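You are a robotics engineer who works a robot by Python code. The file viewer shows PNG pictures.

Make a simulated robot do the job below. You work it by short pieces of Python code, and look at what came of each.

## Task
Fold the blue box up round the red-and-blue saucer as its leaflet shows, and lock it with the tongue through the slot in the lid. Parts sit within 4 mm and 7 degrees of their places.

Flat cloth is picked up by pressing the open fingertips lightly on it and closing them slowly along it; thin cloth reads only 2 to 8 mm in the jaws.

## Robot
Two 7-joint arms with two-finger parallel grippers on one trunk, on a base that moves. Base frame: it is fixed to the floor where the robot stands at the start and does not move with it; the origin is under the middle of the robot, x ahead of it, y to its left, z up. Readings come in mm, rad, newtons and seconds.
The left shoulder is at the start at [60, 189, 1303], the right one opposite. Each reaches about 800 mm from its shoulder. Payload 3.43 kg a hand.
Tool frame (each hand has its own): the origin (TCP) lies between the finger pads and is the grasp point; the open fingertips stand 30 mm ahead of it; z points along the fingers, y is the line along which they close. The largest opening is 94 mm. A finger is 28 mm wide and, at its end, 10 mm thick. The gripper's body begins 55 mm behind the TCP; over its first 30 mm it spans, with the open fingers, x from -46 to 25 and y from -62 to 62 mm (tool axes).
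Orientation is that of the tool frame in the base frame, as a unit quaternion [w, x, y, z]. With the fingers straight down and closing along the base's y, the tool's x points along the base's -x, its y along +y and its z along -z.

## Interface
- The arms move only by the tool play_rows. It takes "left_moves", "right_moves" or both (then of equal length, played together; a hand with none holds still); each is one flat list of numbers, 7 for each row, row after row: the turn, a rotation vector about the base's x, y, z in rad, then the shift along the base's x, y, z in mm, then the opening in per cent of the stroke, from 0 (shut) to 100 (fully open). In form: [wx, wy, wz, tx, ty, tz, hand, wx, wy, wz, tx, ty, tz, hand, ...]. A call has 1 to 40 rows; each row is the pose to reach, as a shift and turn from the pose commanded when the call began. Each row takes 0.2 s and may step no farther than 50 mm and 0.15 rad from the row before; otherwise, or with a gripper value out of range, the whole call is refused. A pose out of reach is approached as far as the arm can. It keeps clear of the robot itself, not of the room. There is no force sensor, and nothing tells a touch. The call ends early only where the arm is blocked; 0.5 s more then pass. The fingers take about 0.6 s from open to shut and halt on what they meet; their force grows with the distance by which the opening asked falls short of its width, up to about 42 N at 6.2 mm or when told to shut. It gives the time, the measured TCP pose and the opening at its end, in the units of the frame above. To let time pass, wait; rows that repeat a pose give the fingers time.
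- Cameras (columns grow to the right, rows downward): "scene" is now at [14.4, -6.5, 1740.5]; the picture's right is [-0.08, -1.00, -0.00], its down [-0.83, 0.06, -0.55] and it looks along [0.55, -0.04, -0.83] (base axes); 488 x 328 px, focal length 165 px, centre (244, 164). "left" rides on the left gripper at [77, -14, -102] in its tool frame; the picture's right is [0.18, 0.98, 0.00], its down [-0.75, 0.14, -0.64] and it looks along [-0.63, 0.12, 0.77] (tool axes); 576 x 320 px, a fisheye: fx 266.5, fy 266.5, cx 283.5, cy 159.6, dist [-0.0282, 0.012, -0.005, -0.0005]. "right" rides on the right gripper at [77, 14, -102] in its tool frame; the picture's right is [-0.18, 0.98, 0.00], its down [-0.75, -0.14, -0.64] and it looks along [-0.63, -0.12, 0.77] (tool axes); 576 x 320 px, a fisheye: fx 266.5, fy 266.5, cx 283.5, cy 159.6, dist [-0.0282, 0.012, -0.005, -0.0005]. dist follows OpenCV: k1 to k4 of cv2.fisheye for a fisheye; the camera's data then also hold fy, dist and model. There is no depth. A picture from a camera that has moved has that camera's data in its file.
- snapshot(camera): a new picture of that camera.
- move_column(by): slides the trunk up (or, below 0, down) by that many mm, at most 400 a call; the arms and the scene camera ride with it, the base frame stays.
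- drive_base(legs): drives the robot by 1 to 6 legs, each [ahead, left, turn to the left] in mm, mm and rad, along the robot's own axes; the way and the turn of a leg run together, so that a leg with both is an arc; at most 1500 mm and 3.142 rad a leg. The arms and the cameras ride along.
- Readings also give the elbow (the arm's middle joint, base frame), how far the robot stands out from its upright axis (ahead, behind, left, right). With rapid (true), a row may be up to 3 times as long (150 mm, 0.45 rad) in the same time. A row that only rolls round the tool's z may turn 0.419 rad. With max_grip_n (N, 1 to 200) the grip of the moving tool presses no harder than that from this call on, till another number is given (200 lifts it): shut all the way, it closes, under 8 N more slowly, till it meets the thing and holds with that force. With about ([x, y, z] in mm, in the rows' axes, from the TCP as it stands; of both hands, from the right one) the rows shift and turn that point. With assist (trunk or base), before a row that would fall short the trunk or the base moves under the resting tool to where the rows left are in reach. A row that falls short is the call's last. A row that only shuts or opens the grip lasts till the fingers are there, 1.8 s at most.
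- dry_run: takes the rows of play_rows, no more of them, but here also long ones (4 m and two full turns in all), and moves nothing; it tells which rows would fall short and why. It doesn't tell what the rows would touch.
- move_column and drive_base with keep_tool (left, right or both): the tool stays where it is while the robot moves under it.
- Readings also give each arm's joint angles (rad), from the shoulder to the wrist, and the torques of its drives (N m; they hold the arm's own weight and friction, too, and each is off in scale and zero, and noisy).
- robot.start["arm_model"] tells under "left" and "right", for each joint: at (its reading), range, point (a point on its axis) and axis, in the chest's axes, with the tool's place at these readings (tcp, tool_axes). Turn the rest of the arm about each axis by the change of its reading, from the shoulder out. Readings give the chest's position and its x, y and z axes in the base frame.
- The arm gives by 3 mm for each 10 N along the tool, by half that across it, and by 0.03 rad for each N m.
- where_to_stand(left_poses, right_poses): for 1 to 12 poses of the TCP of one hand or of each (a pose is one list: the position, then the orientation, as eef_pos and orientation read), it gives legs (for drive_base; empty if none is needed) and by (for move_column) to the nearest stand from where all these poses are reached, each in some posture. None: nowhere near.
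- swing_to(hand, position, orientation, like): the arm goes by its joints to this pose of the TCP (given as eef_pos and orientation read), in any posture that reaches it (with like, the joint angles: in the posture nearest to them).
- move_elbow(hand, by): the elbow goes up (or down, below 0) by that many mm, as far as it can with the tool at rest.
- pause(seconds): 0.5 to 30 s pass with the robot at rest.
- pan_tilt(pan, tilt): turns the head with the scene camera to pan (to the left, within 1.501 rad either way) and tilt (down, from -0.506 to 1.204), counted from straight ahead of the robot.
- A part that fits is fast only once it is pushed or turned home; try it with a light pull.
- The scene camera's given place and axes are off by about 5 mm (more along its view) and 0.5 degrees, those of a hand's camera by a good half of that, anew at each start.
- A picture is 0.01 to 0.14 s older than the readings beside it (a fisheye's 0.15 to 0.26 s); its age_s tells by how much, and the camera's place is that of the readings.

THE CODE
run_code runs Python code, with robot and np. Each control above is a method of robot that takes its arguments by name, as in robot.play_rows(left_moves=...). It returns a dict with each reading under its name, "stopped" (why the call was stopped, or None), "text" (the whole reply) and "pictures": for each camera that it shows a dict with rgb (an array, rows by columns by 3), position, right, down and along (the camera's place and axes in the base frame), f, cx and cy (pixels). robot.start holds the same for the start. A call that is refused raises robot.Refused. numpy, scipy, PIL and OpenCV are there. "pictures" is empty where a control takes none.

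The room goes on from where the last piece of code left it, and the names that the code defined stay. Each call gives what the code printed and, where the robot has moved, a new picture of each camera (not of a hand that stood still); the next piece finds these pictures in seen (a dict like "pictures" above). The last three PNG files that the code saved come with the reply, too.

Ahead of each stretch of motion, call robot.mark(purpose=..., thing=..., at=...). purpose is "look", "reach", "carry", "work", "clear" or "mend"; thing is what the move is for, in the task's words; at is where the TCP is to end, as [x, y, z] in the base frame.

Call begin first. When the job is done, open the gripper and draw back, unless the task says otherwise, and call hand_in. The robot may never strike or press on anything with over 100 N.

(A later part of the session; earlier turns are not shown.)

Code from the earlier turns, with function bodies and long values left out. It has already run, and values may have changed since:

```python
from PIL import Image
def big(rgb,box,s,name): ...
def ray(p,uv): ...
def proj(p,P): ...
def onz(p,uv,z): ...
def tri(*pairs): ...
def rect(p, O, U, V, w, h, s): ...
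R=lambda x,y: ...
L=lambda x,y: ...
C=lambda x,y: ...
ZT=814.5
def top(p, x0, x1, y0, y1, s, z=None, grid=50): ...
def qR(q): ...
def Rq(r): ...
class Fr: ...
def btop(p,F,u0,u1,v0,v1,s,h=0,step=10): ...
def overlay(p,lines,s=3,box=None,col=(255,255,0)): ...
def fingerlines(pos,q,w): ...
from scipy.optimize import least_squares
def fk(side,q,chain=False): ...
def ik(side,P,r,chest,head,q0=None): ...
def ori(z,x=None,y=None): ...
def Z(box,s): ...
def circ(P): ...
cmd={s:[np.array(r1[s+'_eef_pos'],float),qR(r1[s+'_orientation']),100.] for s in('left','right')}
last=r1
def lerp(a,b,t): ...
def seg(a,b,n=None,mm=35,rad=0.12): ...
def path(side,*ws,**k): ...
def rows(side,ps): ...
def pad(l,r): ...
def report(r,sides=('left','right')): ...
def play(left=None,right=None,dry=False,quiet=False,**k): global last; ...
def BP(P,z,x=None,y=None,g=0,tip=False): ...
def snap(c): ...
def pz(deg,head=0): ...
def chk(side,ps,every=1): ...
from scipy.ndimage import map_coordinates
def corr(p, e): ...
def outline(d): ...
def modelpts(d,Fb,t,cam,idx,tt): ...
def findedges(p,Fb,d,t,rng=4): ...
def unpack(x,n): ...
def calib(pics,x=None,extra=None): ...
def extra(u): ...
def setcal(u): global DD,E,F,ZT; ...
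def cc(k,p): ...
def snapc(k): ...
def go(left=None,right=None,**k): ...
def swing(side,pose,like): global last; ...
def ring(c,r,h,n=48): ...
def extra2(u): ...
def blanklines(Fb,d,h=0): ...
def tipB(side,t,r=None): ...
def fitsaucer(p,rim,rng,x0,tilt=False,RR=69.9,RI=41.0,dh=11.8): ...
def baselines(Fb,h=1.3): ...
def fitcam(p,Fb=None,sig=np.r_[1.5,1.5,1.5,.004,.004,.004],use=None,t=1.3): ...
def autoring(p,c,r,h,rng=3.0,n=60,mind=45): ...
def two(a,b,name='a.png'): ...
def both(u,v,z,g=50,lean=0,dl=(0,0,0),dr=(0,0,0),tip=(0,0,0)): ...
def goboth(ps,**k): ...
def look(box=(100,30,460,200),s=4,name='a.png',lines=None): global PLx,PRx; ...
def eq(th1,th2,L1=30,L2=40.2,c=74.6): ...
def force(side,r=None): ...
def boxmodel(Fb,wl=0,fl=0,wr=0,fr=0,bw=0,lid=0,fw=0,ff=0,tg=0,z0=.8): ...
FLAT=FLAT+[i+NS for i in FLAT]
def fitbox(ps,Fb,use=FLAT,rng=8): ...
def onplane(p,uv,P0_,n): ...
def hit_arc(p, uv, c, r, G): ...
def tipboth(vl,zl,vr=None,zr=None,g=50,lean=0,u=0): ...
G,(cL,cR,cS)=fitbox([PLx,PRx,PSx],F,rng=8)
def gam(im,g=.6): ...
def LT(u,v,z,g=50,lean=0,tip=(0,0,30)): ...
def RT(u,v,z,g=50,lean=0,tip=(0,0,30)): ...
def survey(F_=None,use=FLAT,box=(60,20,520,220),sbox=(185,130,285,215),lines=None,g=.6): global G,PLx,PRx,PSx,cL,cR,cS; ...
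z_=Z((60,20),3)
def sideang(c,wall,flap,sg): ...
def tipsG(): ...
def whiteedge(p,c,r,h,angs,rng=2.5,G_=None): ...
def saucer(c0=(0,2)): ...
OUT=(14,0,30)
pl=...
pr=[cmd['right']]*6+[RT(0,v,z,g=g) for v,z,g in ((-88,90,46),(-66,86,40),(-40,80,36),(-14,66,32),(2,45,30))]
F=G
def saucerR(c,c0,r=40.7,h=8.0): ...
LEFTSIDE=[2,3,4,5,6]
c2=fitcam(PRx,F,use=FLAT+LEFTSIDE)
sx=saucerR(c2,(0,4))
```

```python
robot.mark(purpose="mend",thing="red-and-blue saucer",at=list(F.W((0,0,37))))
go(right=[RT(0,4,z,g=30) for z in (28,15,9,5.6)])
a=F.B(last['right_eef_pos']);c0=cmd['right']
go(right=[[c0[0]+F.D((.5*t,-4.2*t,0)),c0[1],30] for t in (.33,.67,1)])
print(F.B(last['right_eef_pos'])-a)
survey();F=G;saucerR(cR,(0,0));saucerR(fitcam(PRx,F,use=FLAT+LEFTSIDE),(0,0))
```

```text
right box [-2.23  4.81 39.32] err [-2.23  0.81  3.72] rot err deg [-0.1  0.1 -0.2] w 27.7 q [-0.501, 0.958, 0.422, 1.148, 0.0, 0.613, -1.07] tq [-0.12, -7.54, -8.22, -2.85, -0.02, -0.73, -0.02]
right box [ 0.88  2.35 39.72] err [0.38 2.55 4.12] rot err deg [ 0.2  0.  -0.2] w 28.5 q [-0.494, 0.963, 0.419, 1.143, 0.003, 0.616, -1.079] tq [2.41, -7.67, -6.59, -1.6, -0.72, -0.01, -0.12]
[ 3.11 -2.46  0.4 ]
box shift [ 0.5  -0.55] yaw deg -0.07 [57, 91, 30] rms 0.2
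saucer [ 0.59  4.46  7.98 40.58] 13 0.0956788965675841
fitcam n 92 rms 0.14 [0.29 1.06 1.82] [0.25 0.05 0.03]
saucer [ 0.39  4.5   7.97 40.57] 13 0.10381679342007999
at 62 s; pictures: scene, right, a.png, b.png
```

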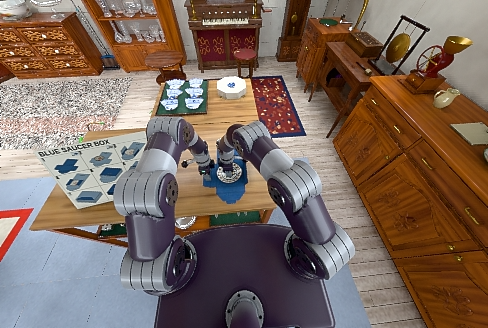

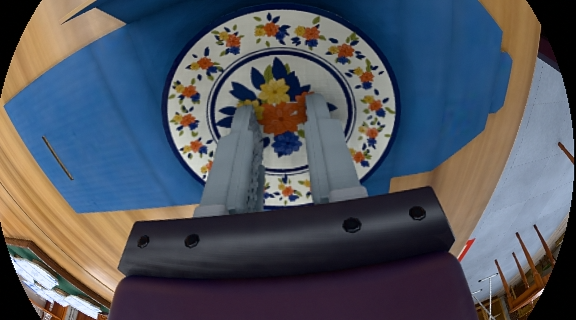

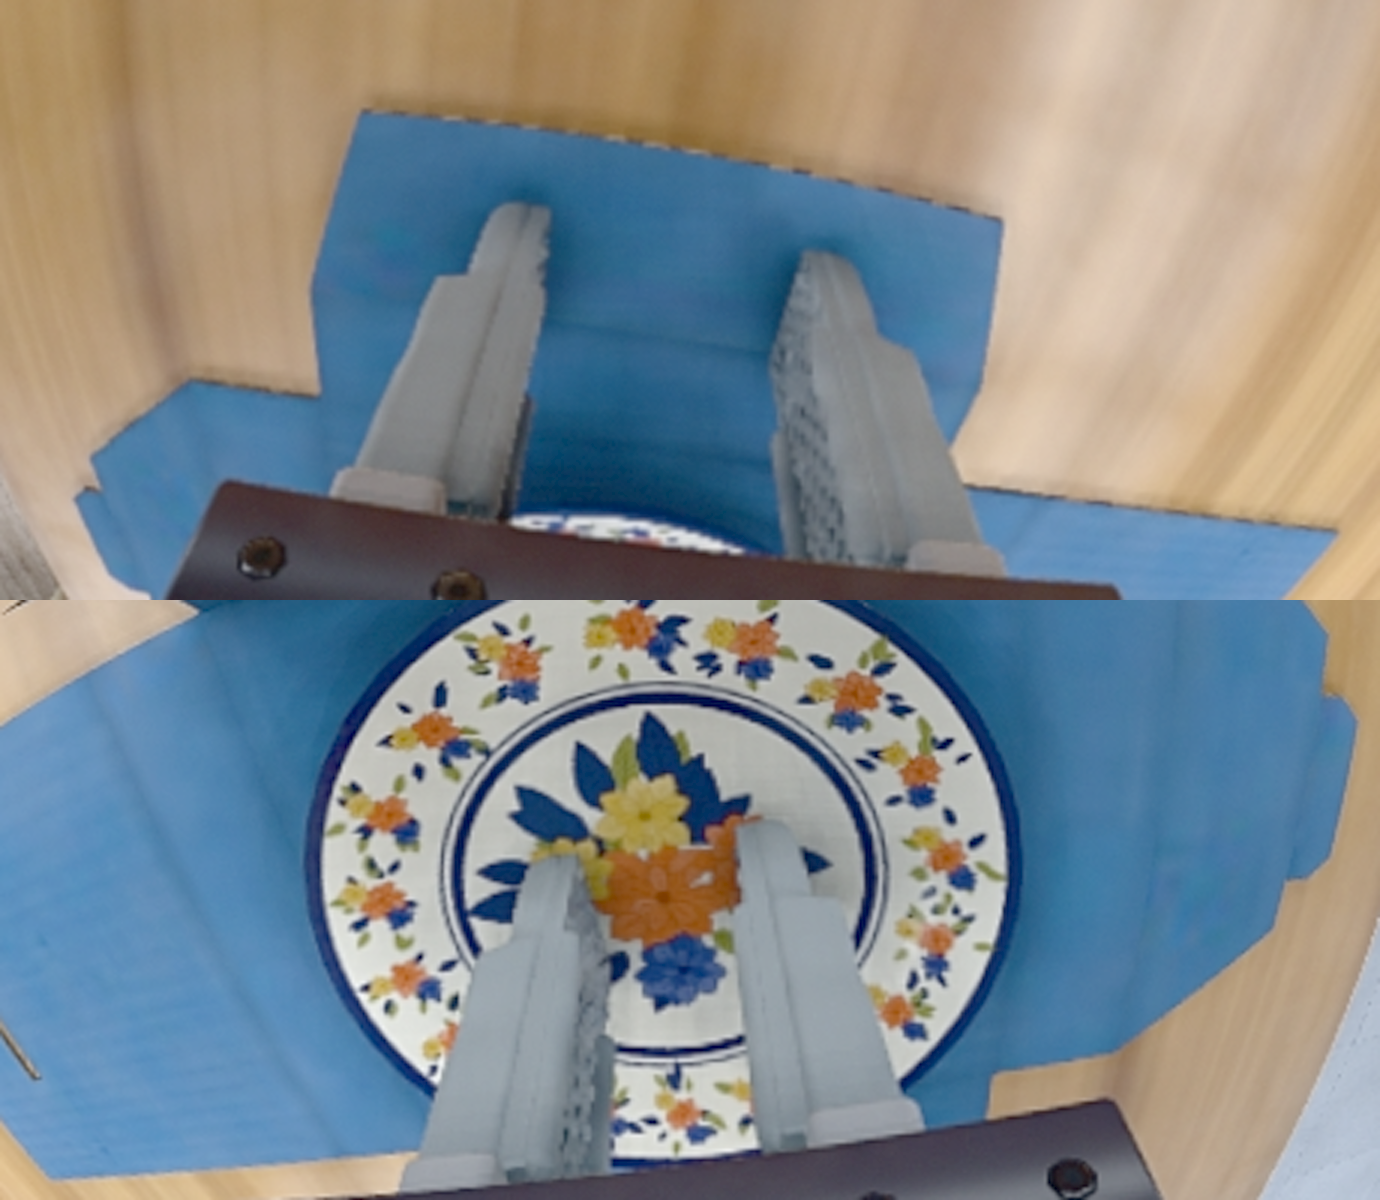

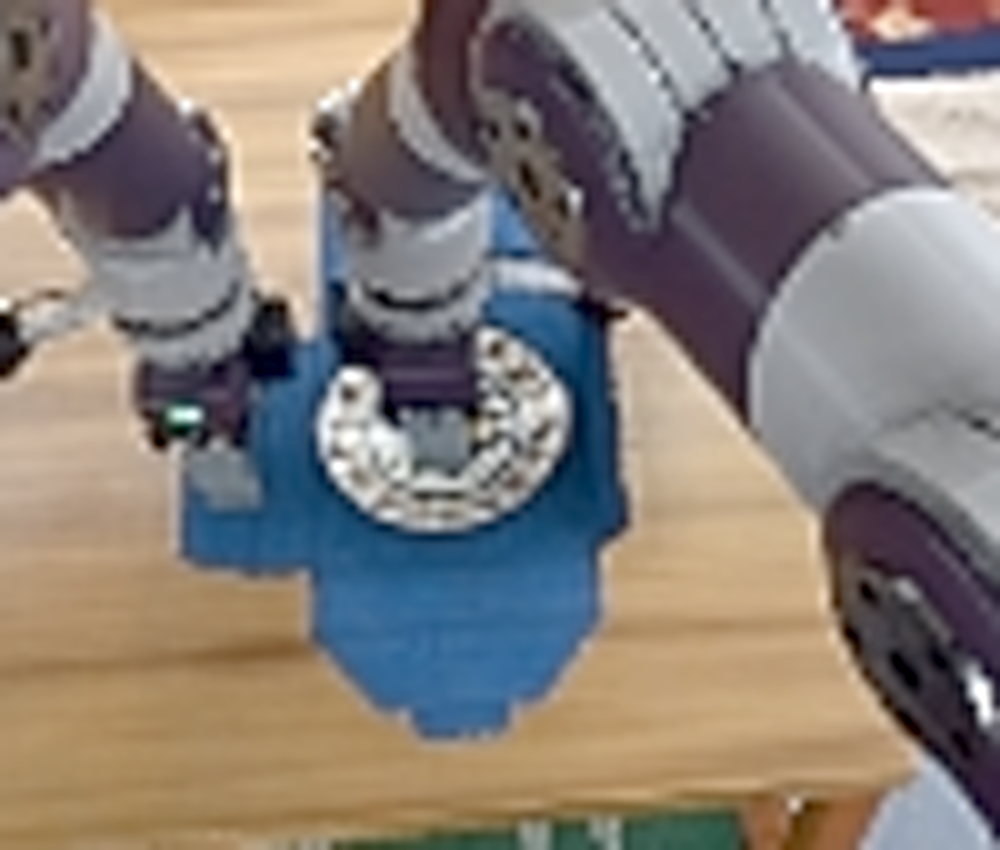

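```python
def autoring(p,c,r,h,rng=3.0,n=60,mind=45):
    t=np.linspace(0,2*np.pi,n,endpoint=False);P=F.W(np.c_[c[0]+r*np.cos(t),c[1]+r*np.sin(t),h+0*t])
    uv=proj(p,P);tg=np.roll(uv,-1,0)-np.roll(uv,1,0);tg/=np.linalg.norm(tg,axis=1)[:,None];nn=np.c_[tg[:,1],-tg[:,0]]
    g=p['rgb'].astype(float)[...,:2].mean(2);ss=np.arange(-rng,rng+.01,.25);out=[]
    for a,b in zip(uv,nn):
        q=a+ss[:,None]*b
        if q.min()<1 or q[:,1].max()>g.shape[0]-2: continue
        f=map_coordinates(g,[q[:,1],q[:,0]],order=3);k=np.argmin(f)
        if 4<k<len(ss)-5 and min(f[:k].max(),f[k:].max())-f[k]>mind:
            w=np.clip((f[k]+mind*.8)-f,0,None)*(np.abs(ss-ss[k])<2.2);out.append(a+b*(w@ss/w.sum()))
    return np.array(out)
sx=saucerR(cR,(0.5,4))
c0=cmd['right']
go(right=[[c0[0]+F.D((-.6,-.4,1.5)),c0[1],30],[c0[0]+F.D((-1,-1.0,2.4)),c0[1],30]])
survey();F=G;sx=saucerR(cR,(0,2));saucerR(fitcam(PRx,F,use=FLAT+LEFTSIDE),(0,2))
```

```text
saucer [ 0.59  4.68  7.95 40.55] 66 0.040152519479118354
right box [-0.4   1.07 39.52] err [0.6  1.72 1.52] rot err deg [ 0.1 -0.1 -0.2] w 28.0 q [-0.494, 0.953, 0.424, 1.154, 0.002, 0.607, -1.079] tq [-0.44, -8.84, -7.54, -1.69, -0.18, 0.4, 0.0]
box shift [-0.99  0.56] yaw deg -0.04 [57, 91, 30] rms 0.17
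saucer [ 1.64  2.36  7.93 40.54] 66 0.04598738640623168
fitcam n 91 rms 0.14 [-0.46  1.45  0.39] [ 0.19 -0.04 -0.04]
saucer [ 1.54  2.4   7.9  40.5 ] 66 0.05008895387286216
at 62 s; pictures: scene, a.png, b.png
```

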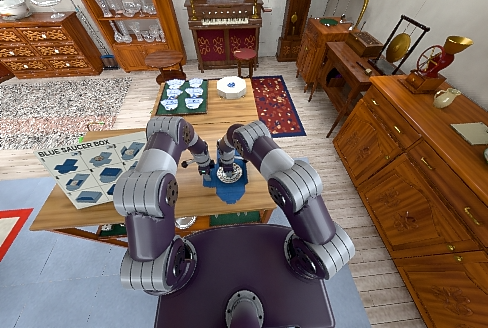

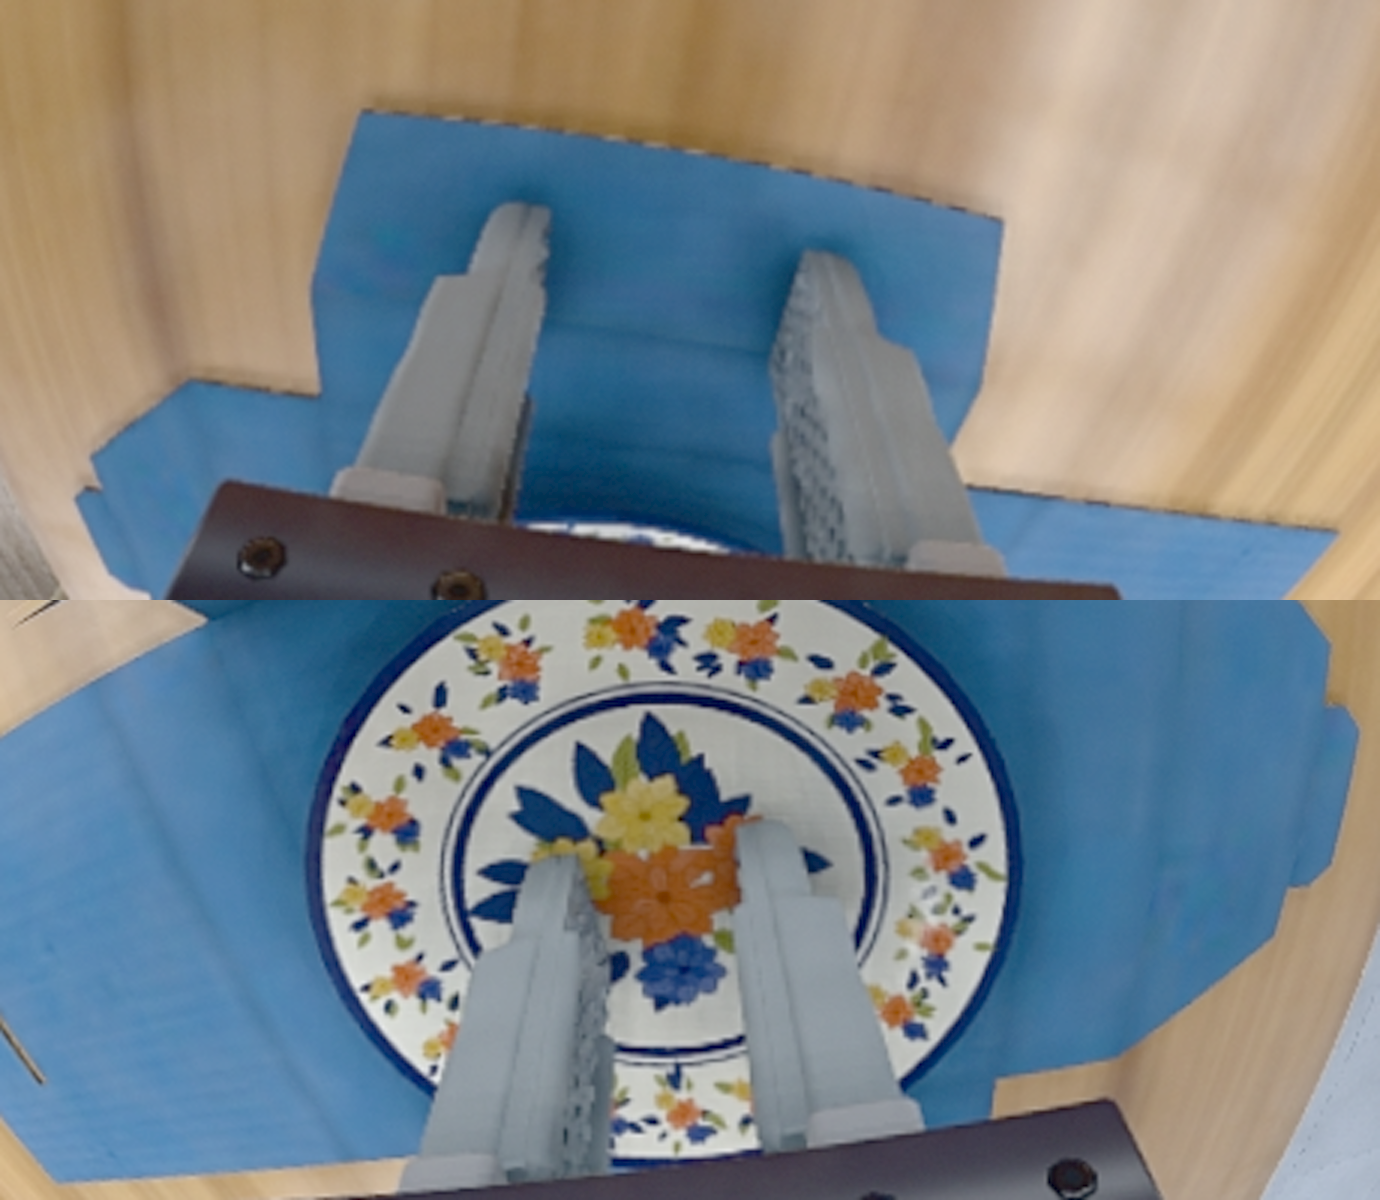

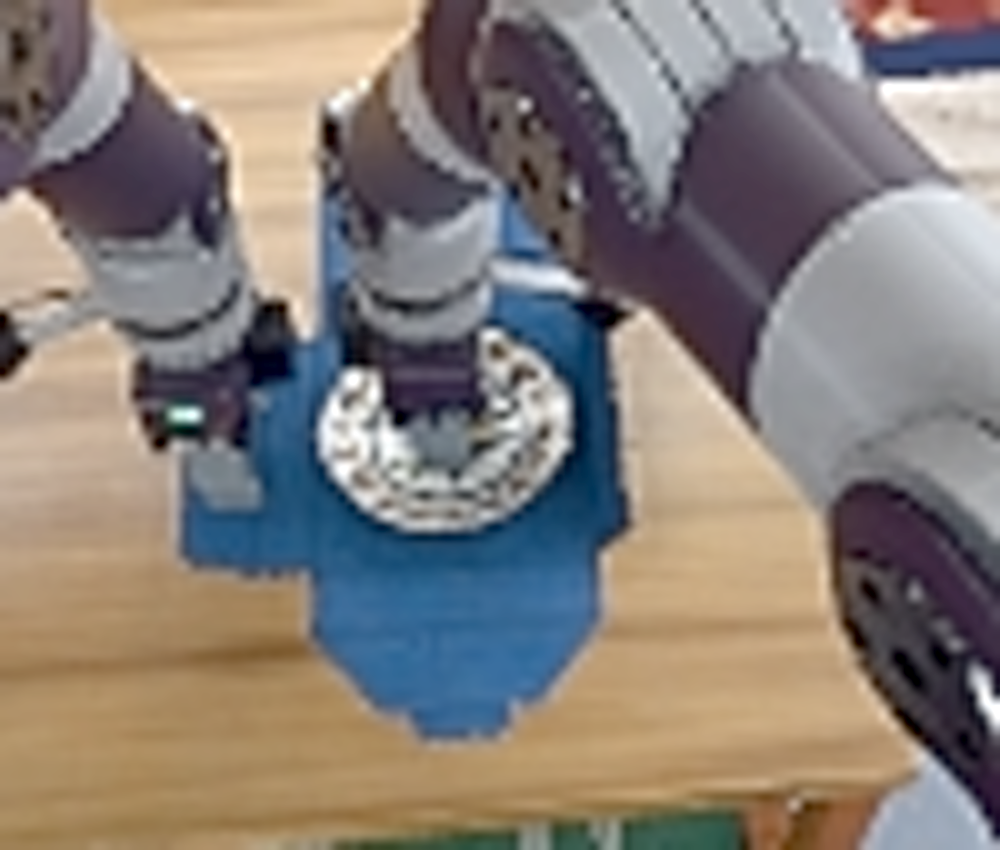

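```python
c0=cmd['right']
go(right=[[c0[0]+F.D((-1,-1.2,0)),c0[1],30],[c0[0]+F.D((-1.8,-2.2,0)),c0[1],30]])
survey();F=G;sx=saucerR(cR,(0,0));saucerR(fitcam(PRx,F,use=FLAT+LEFTSIDE),(0,0))
# slot and tongue, rectified
Image.fromarray(np.hstack([btop(cR,F,195,235,-40,40,10,h=1.4,step=5),btop(cR,F,-180,-140,-40,40,10,h=1.4,step=5)])).save('b.png')
```

```text
right box [-2.01 -0.86 39.02] err [-0.2   2.55  1.02] rot err deg [ 0.1 -0.1 -0.2] w 27.9 q [-0.492, 0.941, 0.433, 1.169, 0.002, 0.595, -1.079] tq [0.33, -9.06, -8.81, -2.25, -0.09, 0.28, -0.06]
box shift [-1.22 -0.59] yaw deg -0.04 [57, 91, 32] rms 0.21
saucer [ 0.66  1.55  7.91 40.51] 66 0.04204339994788597
fitcam n 92 rms 0.13 [-1.52  1.51  1.62] [ 0.16 -0.08 -0.07]
saucer [ 0.51  1.57  7.88 40.47] 66 0.050268519472556505
at 63 s; pictures: scene, right, a.png, b.png
```

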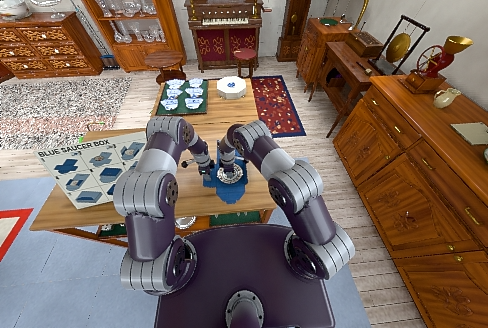

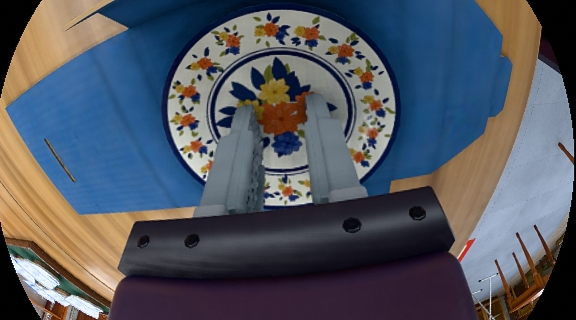

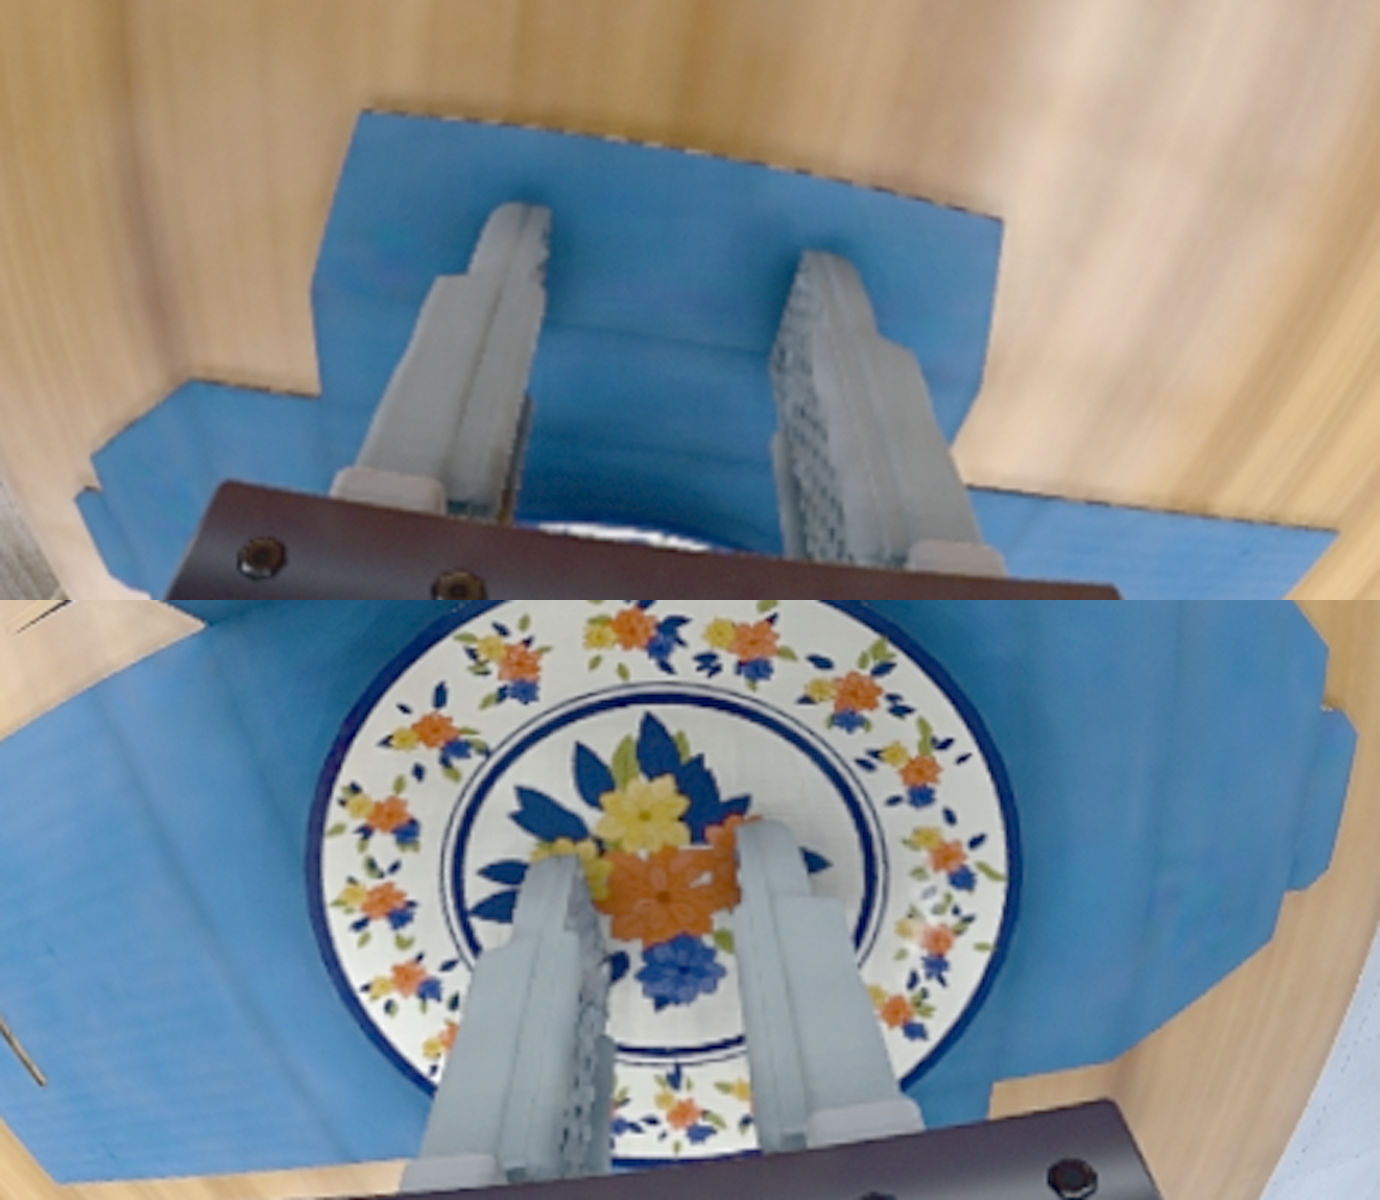

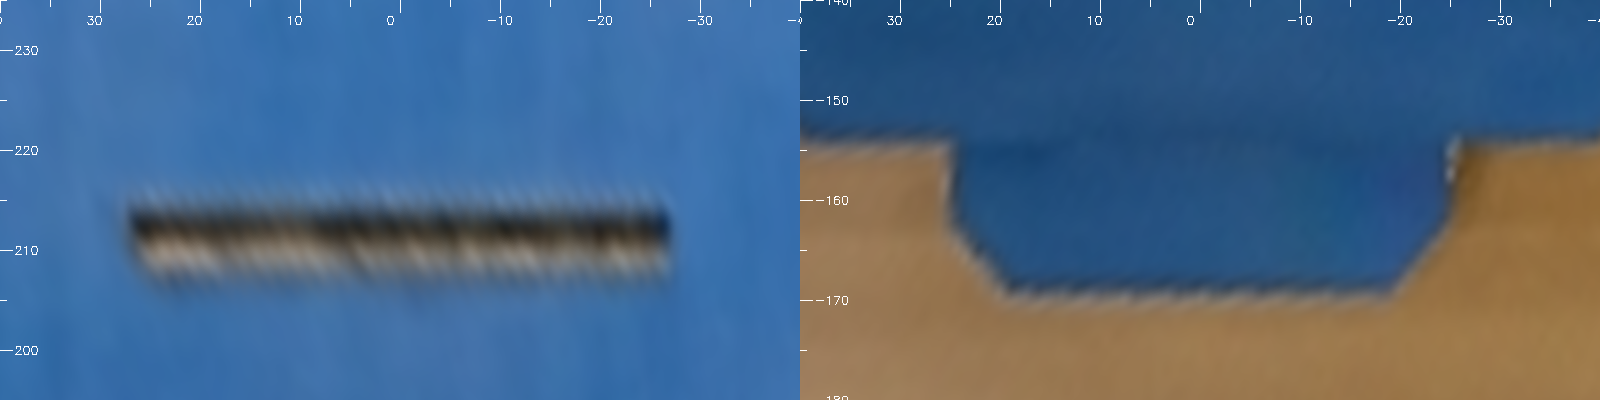

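```python
c0=cmd['right']
go(right=[[c0[0]+F.D((-.4,-1.0,0)),c0[1],30],[c0[0]+F.D((-.4,-1.0,3)),c0[1],30],[c0[0]+F.D((0,-2,20)),c0[1],30],[c0[0]+F.D((4,-8,50)),c0[1],30]])
survey();F=G;sx=saucerR(cR,(0,0));saucerR(fitcam(PRx,F,use=FLAT+LEFTSIDE),(0,0))
def HP(u,v,z,g=95,pitch=55,head=0):
    # point: lowest corner of the pads (tool +x side), midway between the fingers
    zz=pz(pitch,head);return BP((u,v,z),zz,y=(-np.sin(np.radians(head)),np.cos(np.radians(head)),0),g=g,tip=(14,0,30))
for pt in (50,58):
    pl=path('left',LT(0,112,30),LT(-5,100,62,g=60),HP(-50,86,62,pitch=pt),HP(-50,84,39,pitch=pt),HP(-50,40,54,pitch=pt),HP(-50,0,31,pitch=pt),HP(-95,0,50,pitch=pt))
    chk('left',pl,3);play(left=pl,dry=True)
```

```text
right box [  3.95 -12.18  87.62] err [ 0.54 -1.37 -0.38] rot err deg [ 0.1 -0.1 -0.2] w 27.9 q [-0.468, 0.812, 0.424, 1.246, 0.002, 0.656, -1.105] tq [-0.03, -9.63, -10.21, -3.15, -0.16, 0.06, 0.01]
box shift [1.87 0.52] yaw deg 0.05 [57, 90, 57] rms 0.17
saucer [-1.76 -1.46  7.94 40.53] 70 0.05408683364704103
fitcam n 95 rms 0.13 [0.6  0.62 1.58] [ 0.07 -0.2  -0.03]
saucer [-2.27 -1.41  7.91 40.47] 70 0.055320462225228795
left 0 0.0 [-0.11, 0.73, 0.55, 1.38, -0.0, 0.48, -1.47]
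left 3 0.0 [-0.11, 0.57, 0.6, 1.52, 0.15, 0.37, -1.4]
left 6 0.0 [-0.1, 0.38, 0.85, 1.52, 0.58, 0.2, -1.54]
left 9 0.0 [-0.11, 0.01, 1.39, 1.28, 0.99, 0.13, -1.62]
left 12 2.2 [-0.15, -0.18, 1.62, 1.27, 2.67, 0.11, -2.96]
left 13 9.8 [-0.14, -0.19, 1.62, 1.31, 2.77, 0.16, -2.96]
left 14 17.7 [-0.13, -0.2, 1.62, 1.35, 2.82, 0.22, -2.93]
left 15 27.1 [-0.12, -0.21, 1.62, 1.38, 2.82, 0.27, -2.84]
left 16 36.9 [-0.11, -0.22, 1.62, 1.41, 2.82, 0.31, -2.76]
left 17 39.8 [-0.1, -0.1, 1.62, 1.35, 2.82, 0.37, -2.77]
left 18 45.0 [-0.17, -0.13, 1.62, 1.33, 2.82, 0.31, -2.71]
left 19 49.6 [-0.24, -0.16, 1.62, 1.31, 2.82, 0.23, -2.65]
left 20 55.3 [-0.29, -0.09, 1.62, 1.23, 2.82, 0.2, -2.6]
left 21 60.4 [-0.34, -0.02, 1.62, 1.14, 2.82, 0.17, -2.55]
left 22 63.8 [-0.36, -0.12, 1.62, 1.28, 2.82, 0.19, -2.54]
left 23 67.0 [-0.37, -0.23, 1.62, 1.4, 2.82, 0.2, -2.53]
left hand would fall short: row 14, 15, 16, 17, 18, 19, 20, 21, 22, 23, 24 (row 14: joint 3, 7 at its end (1 is at the shoulder); short by 4.0 mm and 0.087 rad; another posture of the arm reaches the last pose; with assist the robot looks for a place from which the rows are in reach)
left 0 0.0 [-0.11, 0.73, 0.55, 1.38, -0.0, 0.48, -1.47]
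left 3 0.0 [-0.12, 0.58, 0.59, 1.52, 0.12, 0.39, -1.35]
left 6 0.0 [-0.11, 0.45, 0.73, 1.58, 0.44, 0.2, -1.34]
left 9 0.0 [-0.13, 0.16, 1.16, 1.42, 0.82, 0.1, -1.38]
left 12 0.0 [-0.18, -0.13, 1.55, 1.26, 1.05, 0.0, -1.23]
left 15 0.0 [-0.26, -0.2, 1.62, 1.33, 0.76, -0.2, -0.53]
left 18 0.0 [-0.42, 0.01, 1.41, 1.4, 0.84, -0.29, -0.46]
left 21 0.0 [-0.59, 0.09, 1.38, 1.4, 0.97, -0.36, -0.43]
left 22 0.0 [-0.63, -0.0, 1.4, 1.49, 0.99, -0.38, -0.4]
every row is in reach
at 64 s; pictures: scene, right, a.png, b.png
```

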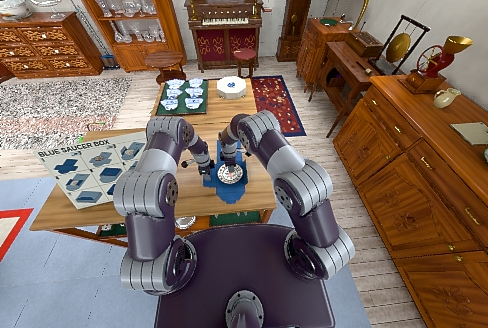

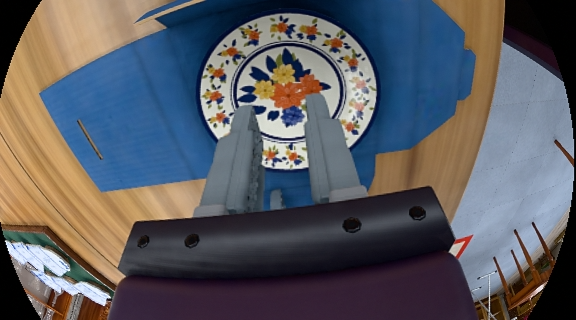

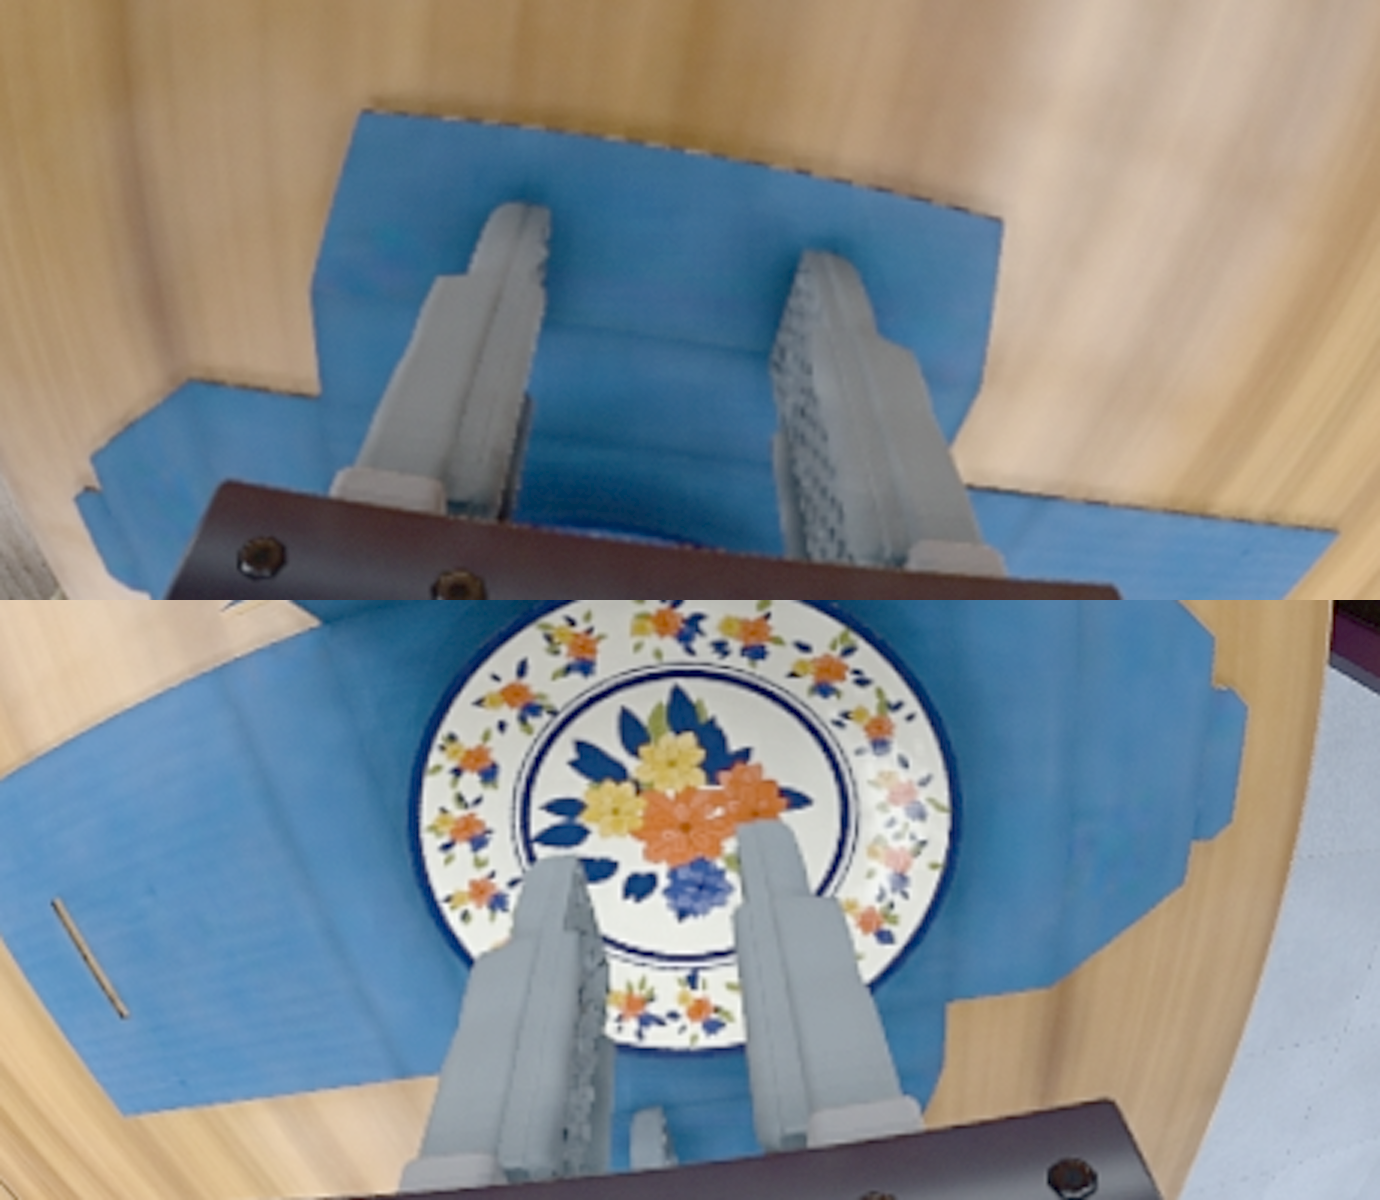

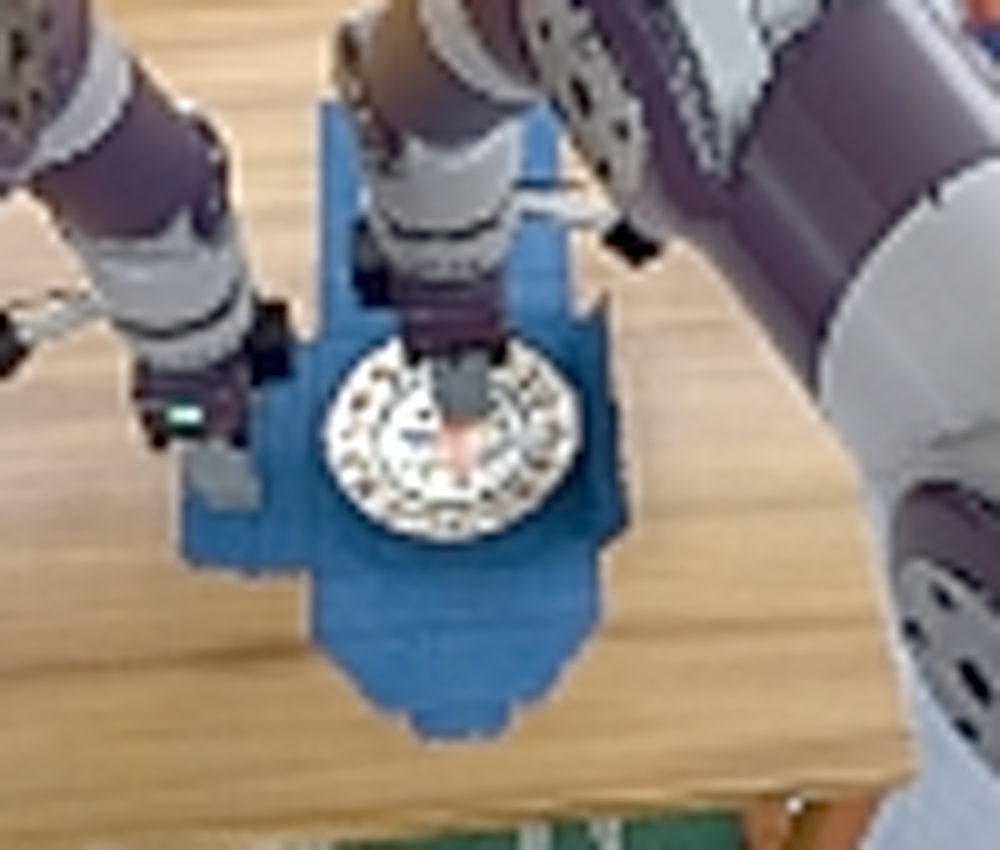

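```python
dv=np.array([np.cos(np.radians(36)),np.sin(np.radians(36))])
def nud(r,z): 
    c=np.array([-2.0,-1.45])-dv*r-[10,14];return RT(c[0],c[1],z,g=0)
robot.mark(purpose="mend",thing="red-and-blue saucer",at=list(nud(66,7)[0]))
a=RT(-35,-35,50,g=10)
go(right=path('right',a,n=2)+seg(a,nud(75,30),2)+[nud(75,15),nud(74,8),nud(71,7),nud(68.5,7),nud(67,7)])
survey();F=G;sx=saucerR(cR,(-1,-1))
```

```text
right box [-66.01 -54.26  37.62] err [0.19 0.57 0.62] rot err deg [ 0.2 -0.1  0.1] w 0.1 q [-0.45, 0.703, 0.614, 1.473, 0.003, 0.346, -1.124] tq [-0.09, -8.32, -8.82, -2.29, -0.06, 0.04, -0.03]
box shift [-0.71  0.14] yaw deg -0.05 [57, 70, 68] rms 0.19
saucer [-1.8  -1.34  7.98 40.58] 46 0.06792055373889383
at 66 s; pictures: scene, right, a.png, b.png
```

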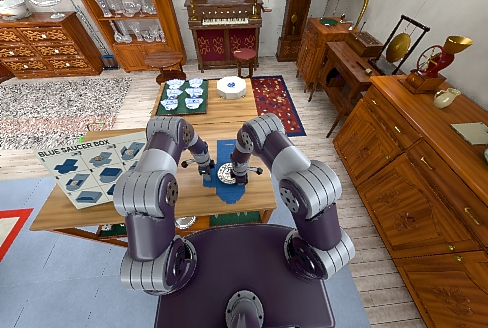

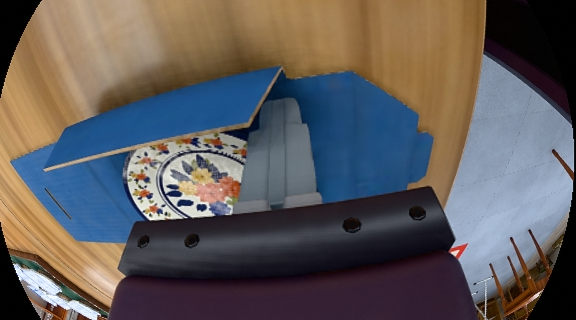

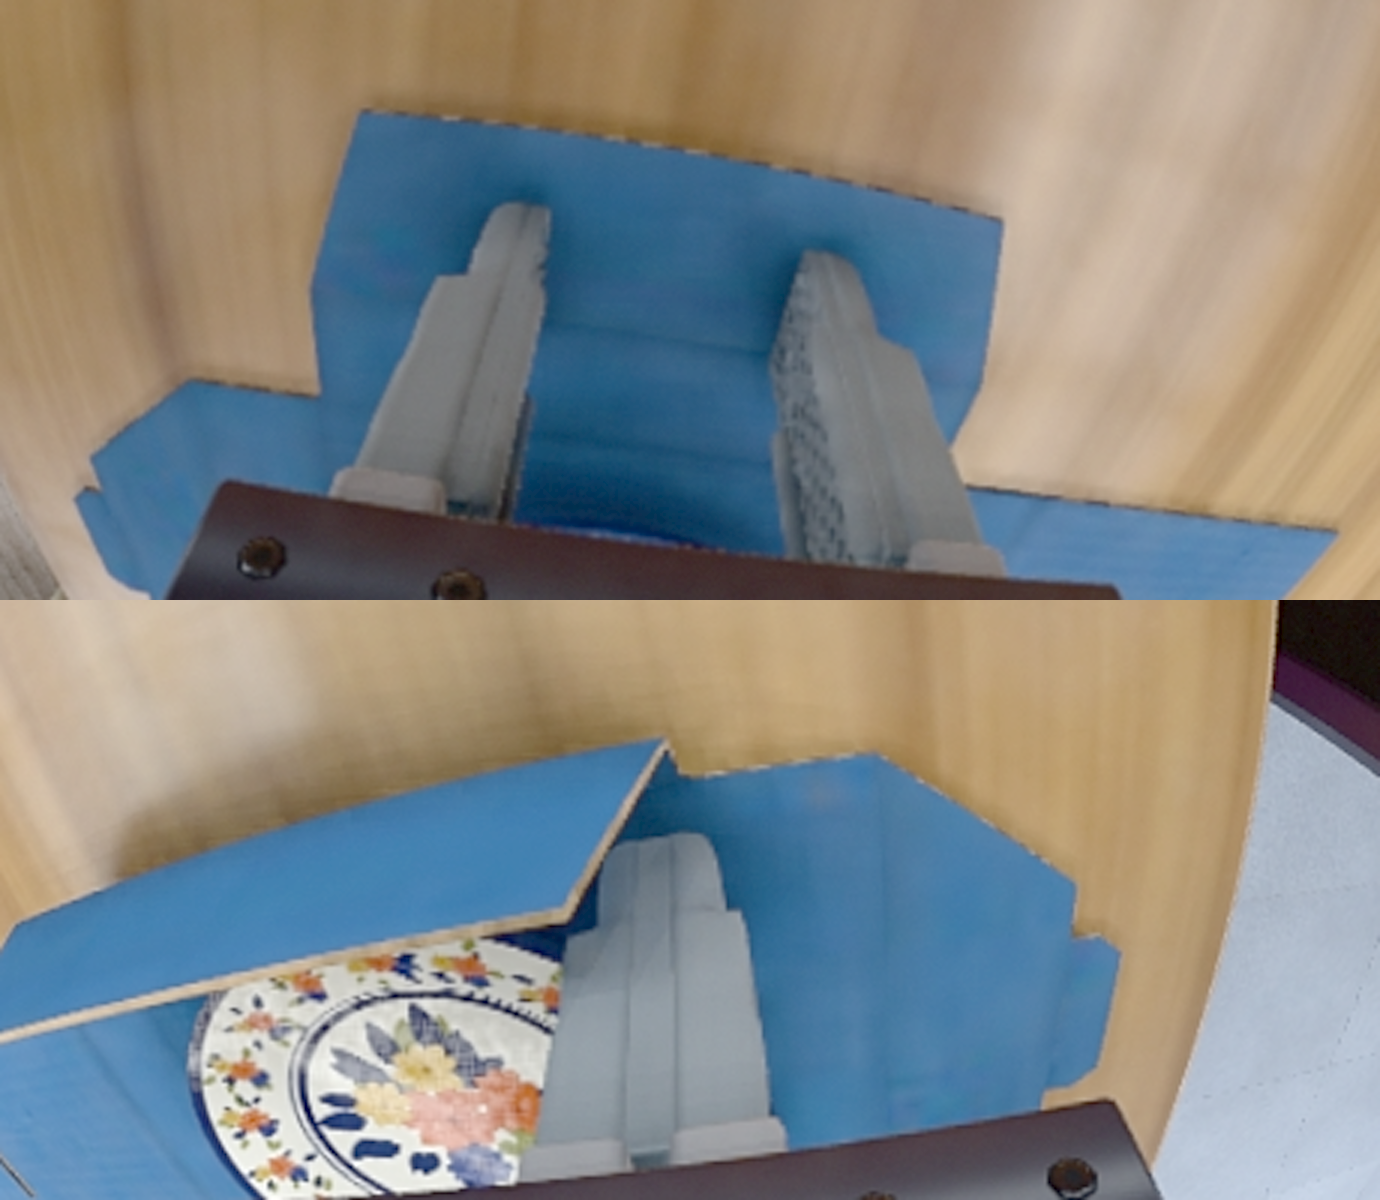

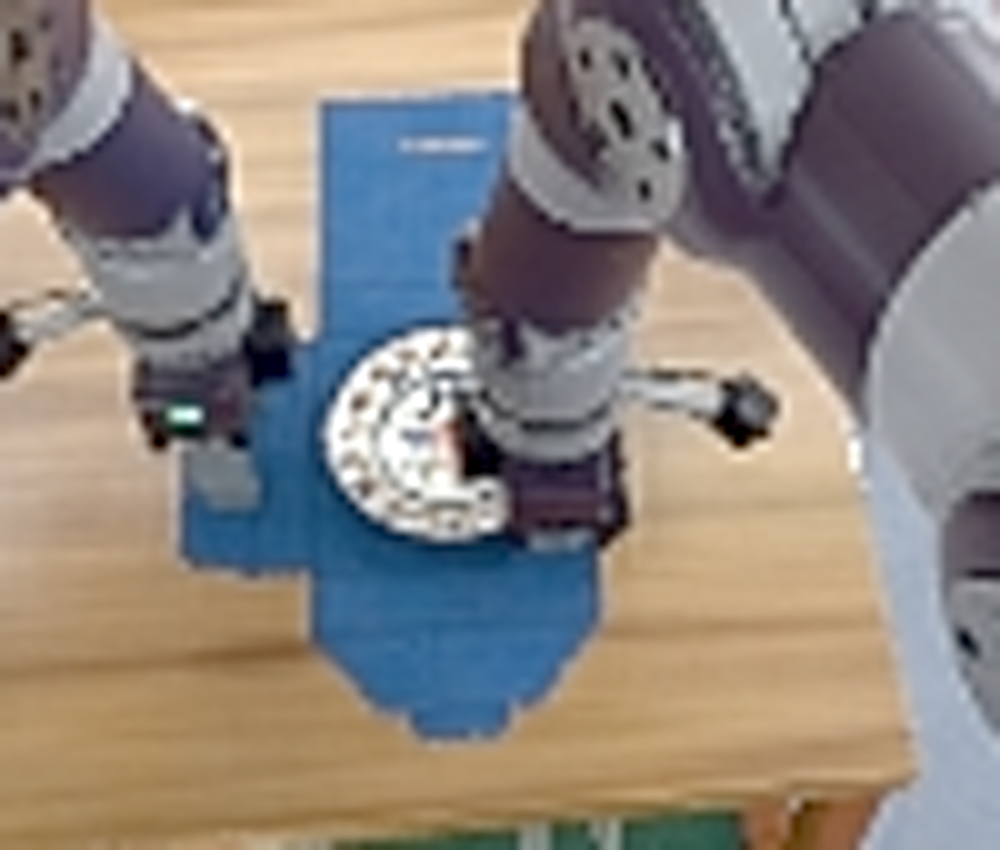

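```python
c0=cmd['right']
go(right=[[c0[0]+F.D(np.r_[dv*t,0]),c0[1],0] for t in (1.3,2.5)])
survey();F=G;sx=saucerR(cR,(-1,-1))
```

```text
right box [-63.82 -53.68  37.62] err [-0.4  -0.11  0.62] rot err deg [ 0.1 -0.1  0.1] w 0.1 q [-0.45, 0.71, 0.611, 1.466, 0.003, 0.351, -1.124] tq [-0.15, -8.38, -9.03, -2.29, -0.13, -0.06, -0.01]
box shift [0.72 0.4 ] yaw deg -0.02 [57, 70, 68] rms 0.17
saucer [-2.   -1.18  7.96 40.57] 45 0.0719294486087918
at 67 s; pictures: scene, a.png, b.png
```

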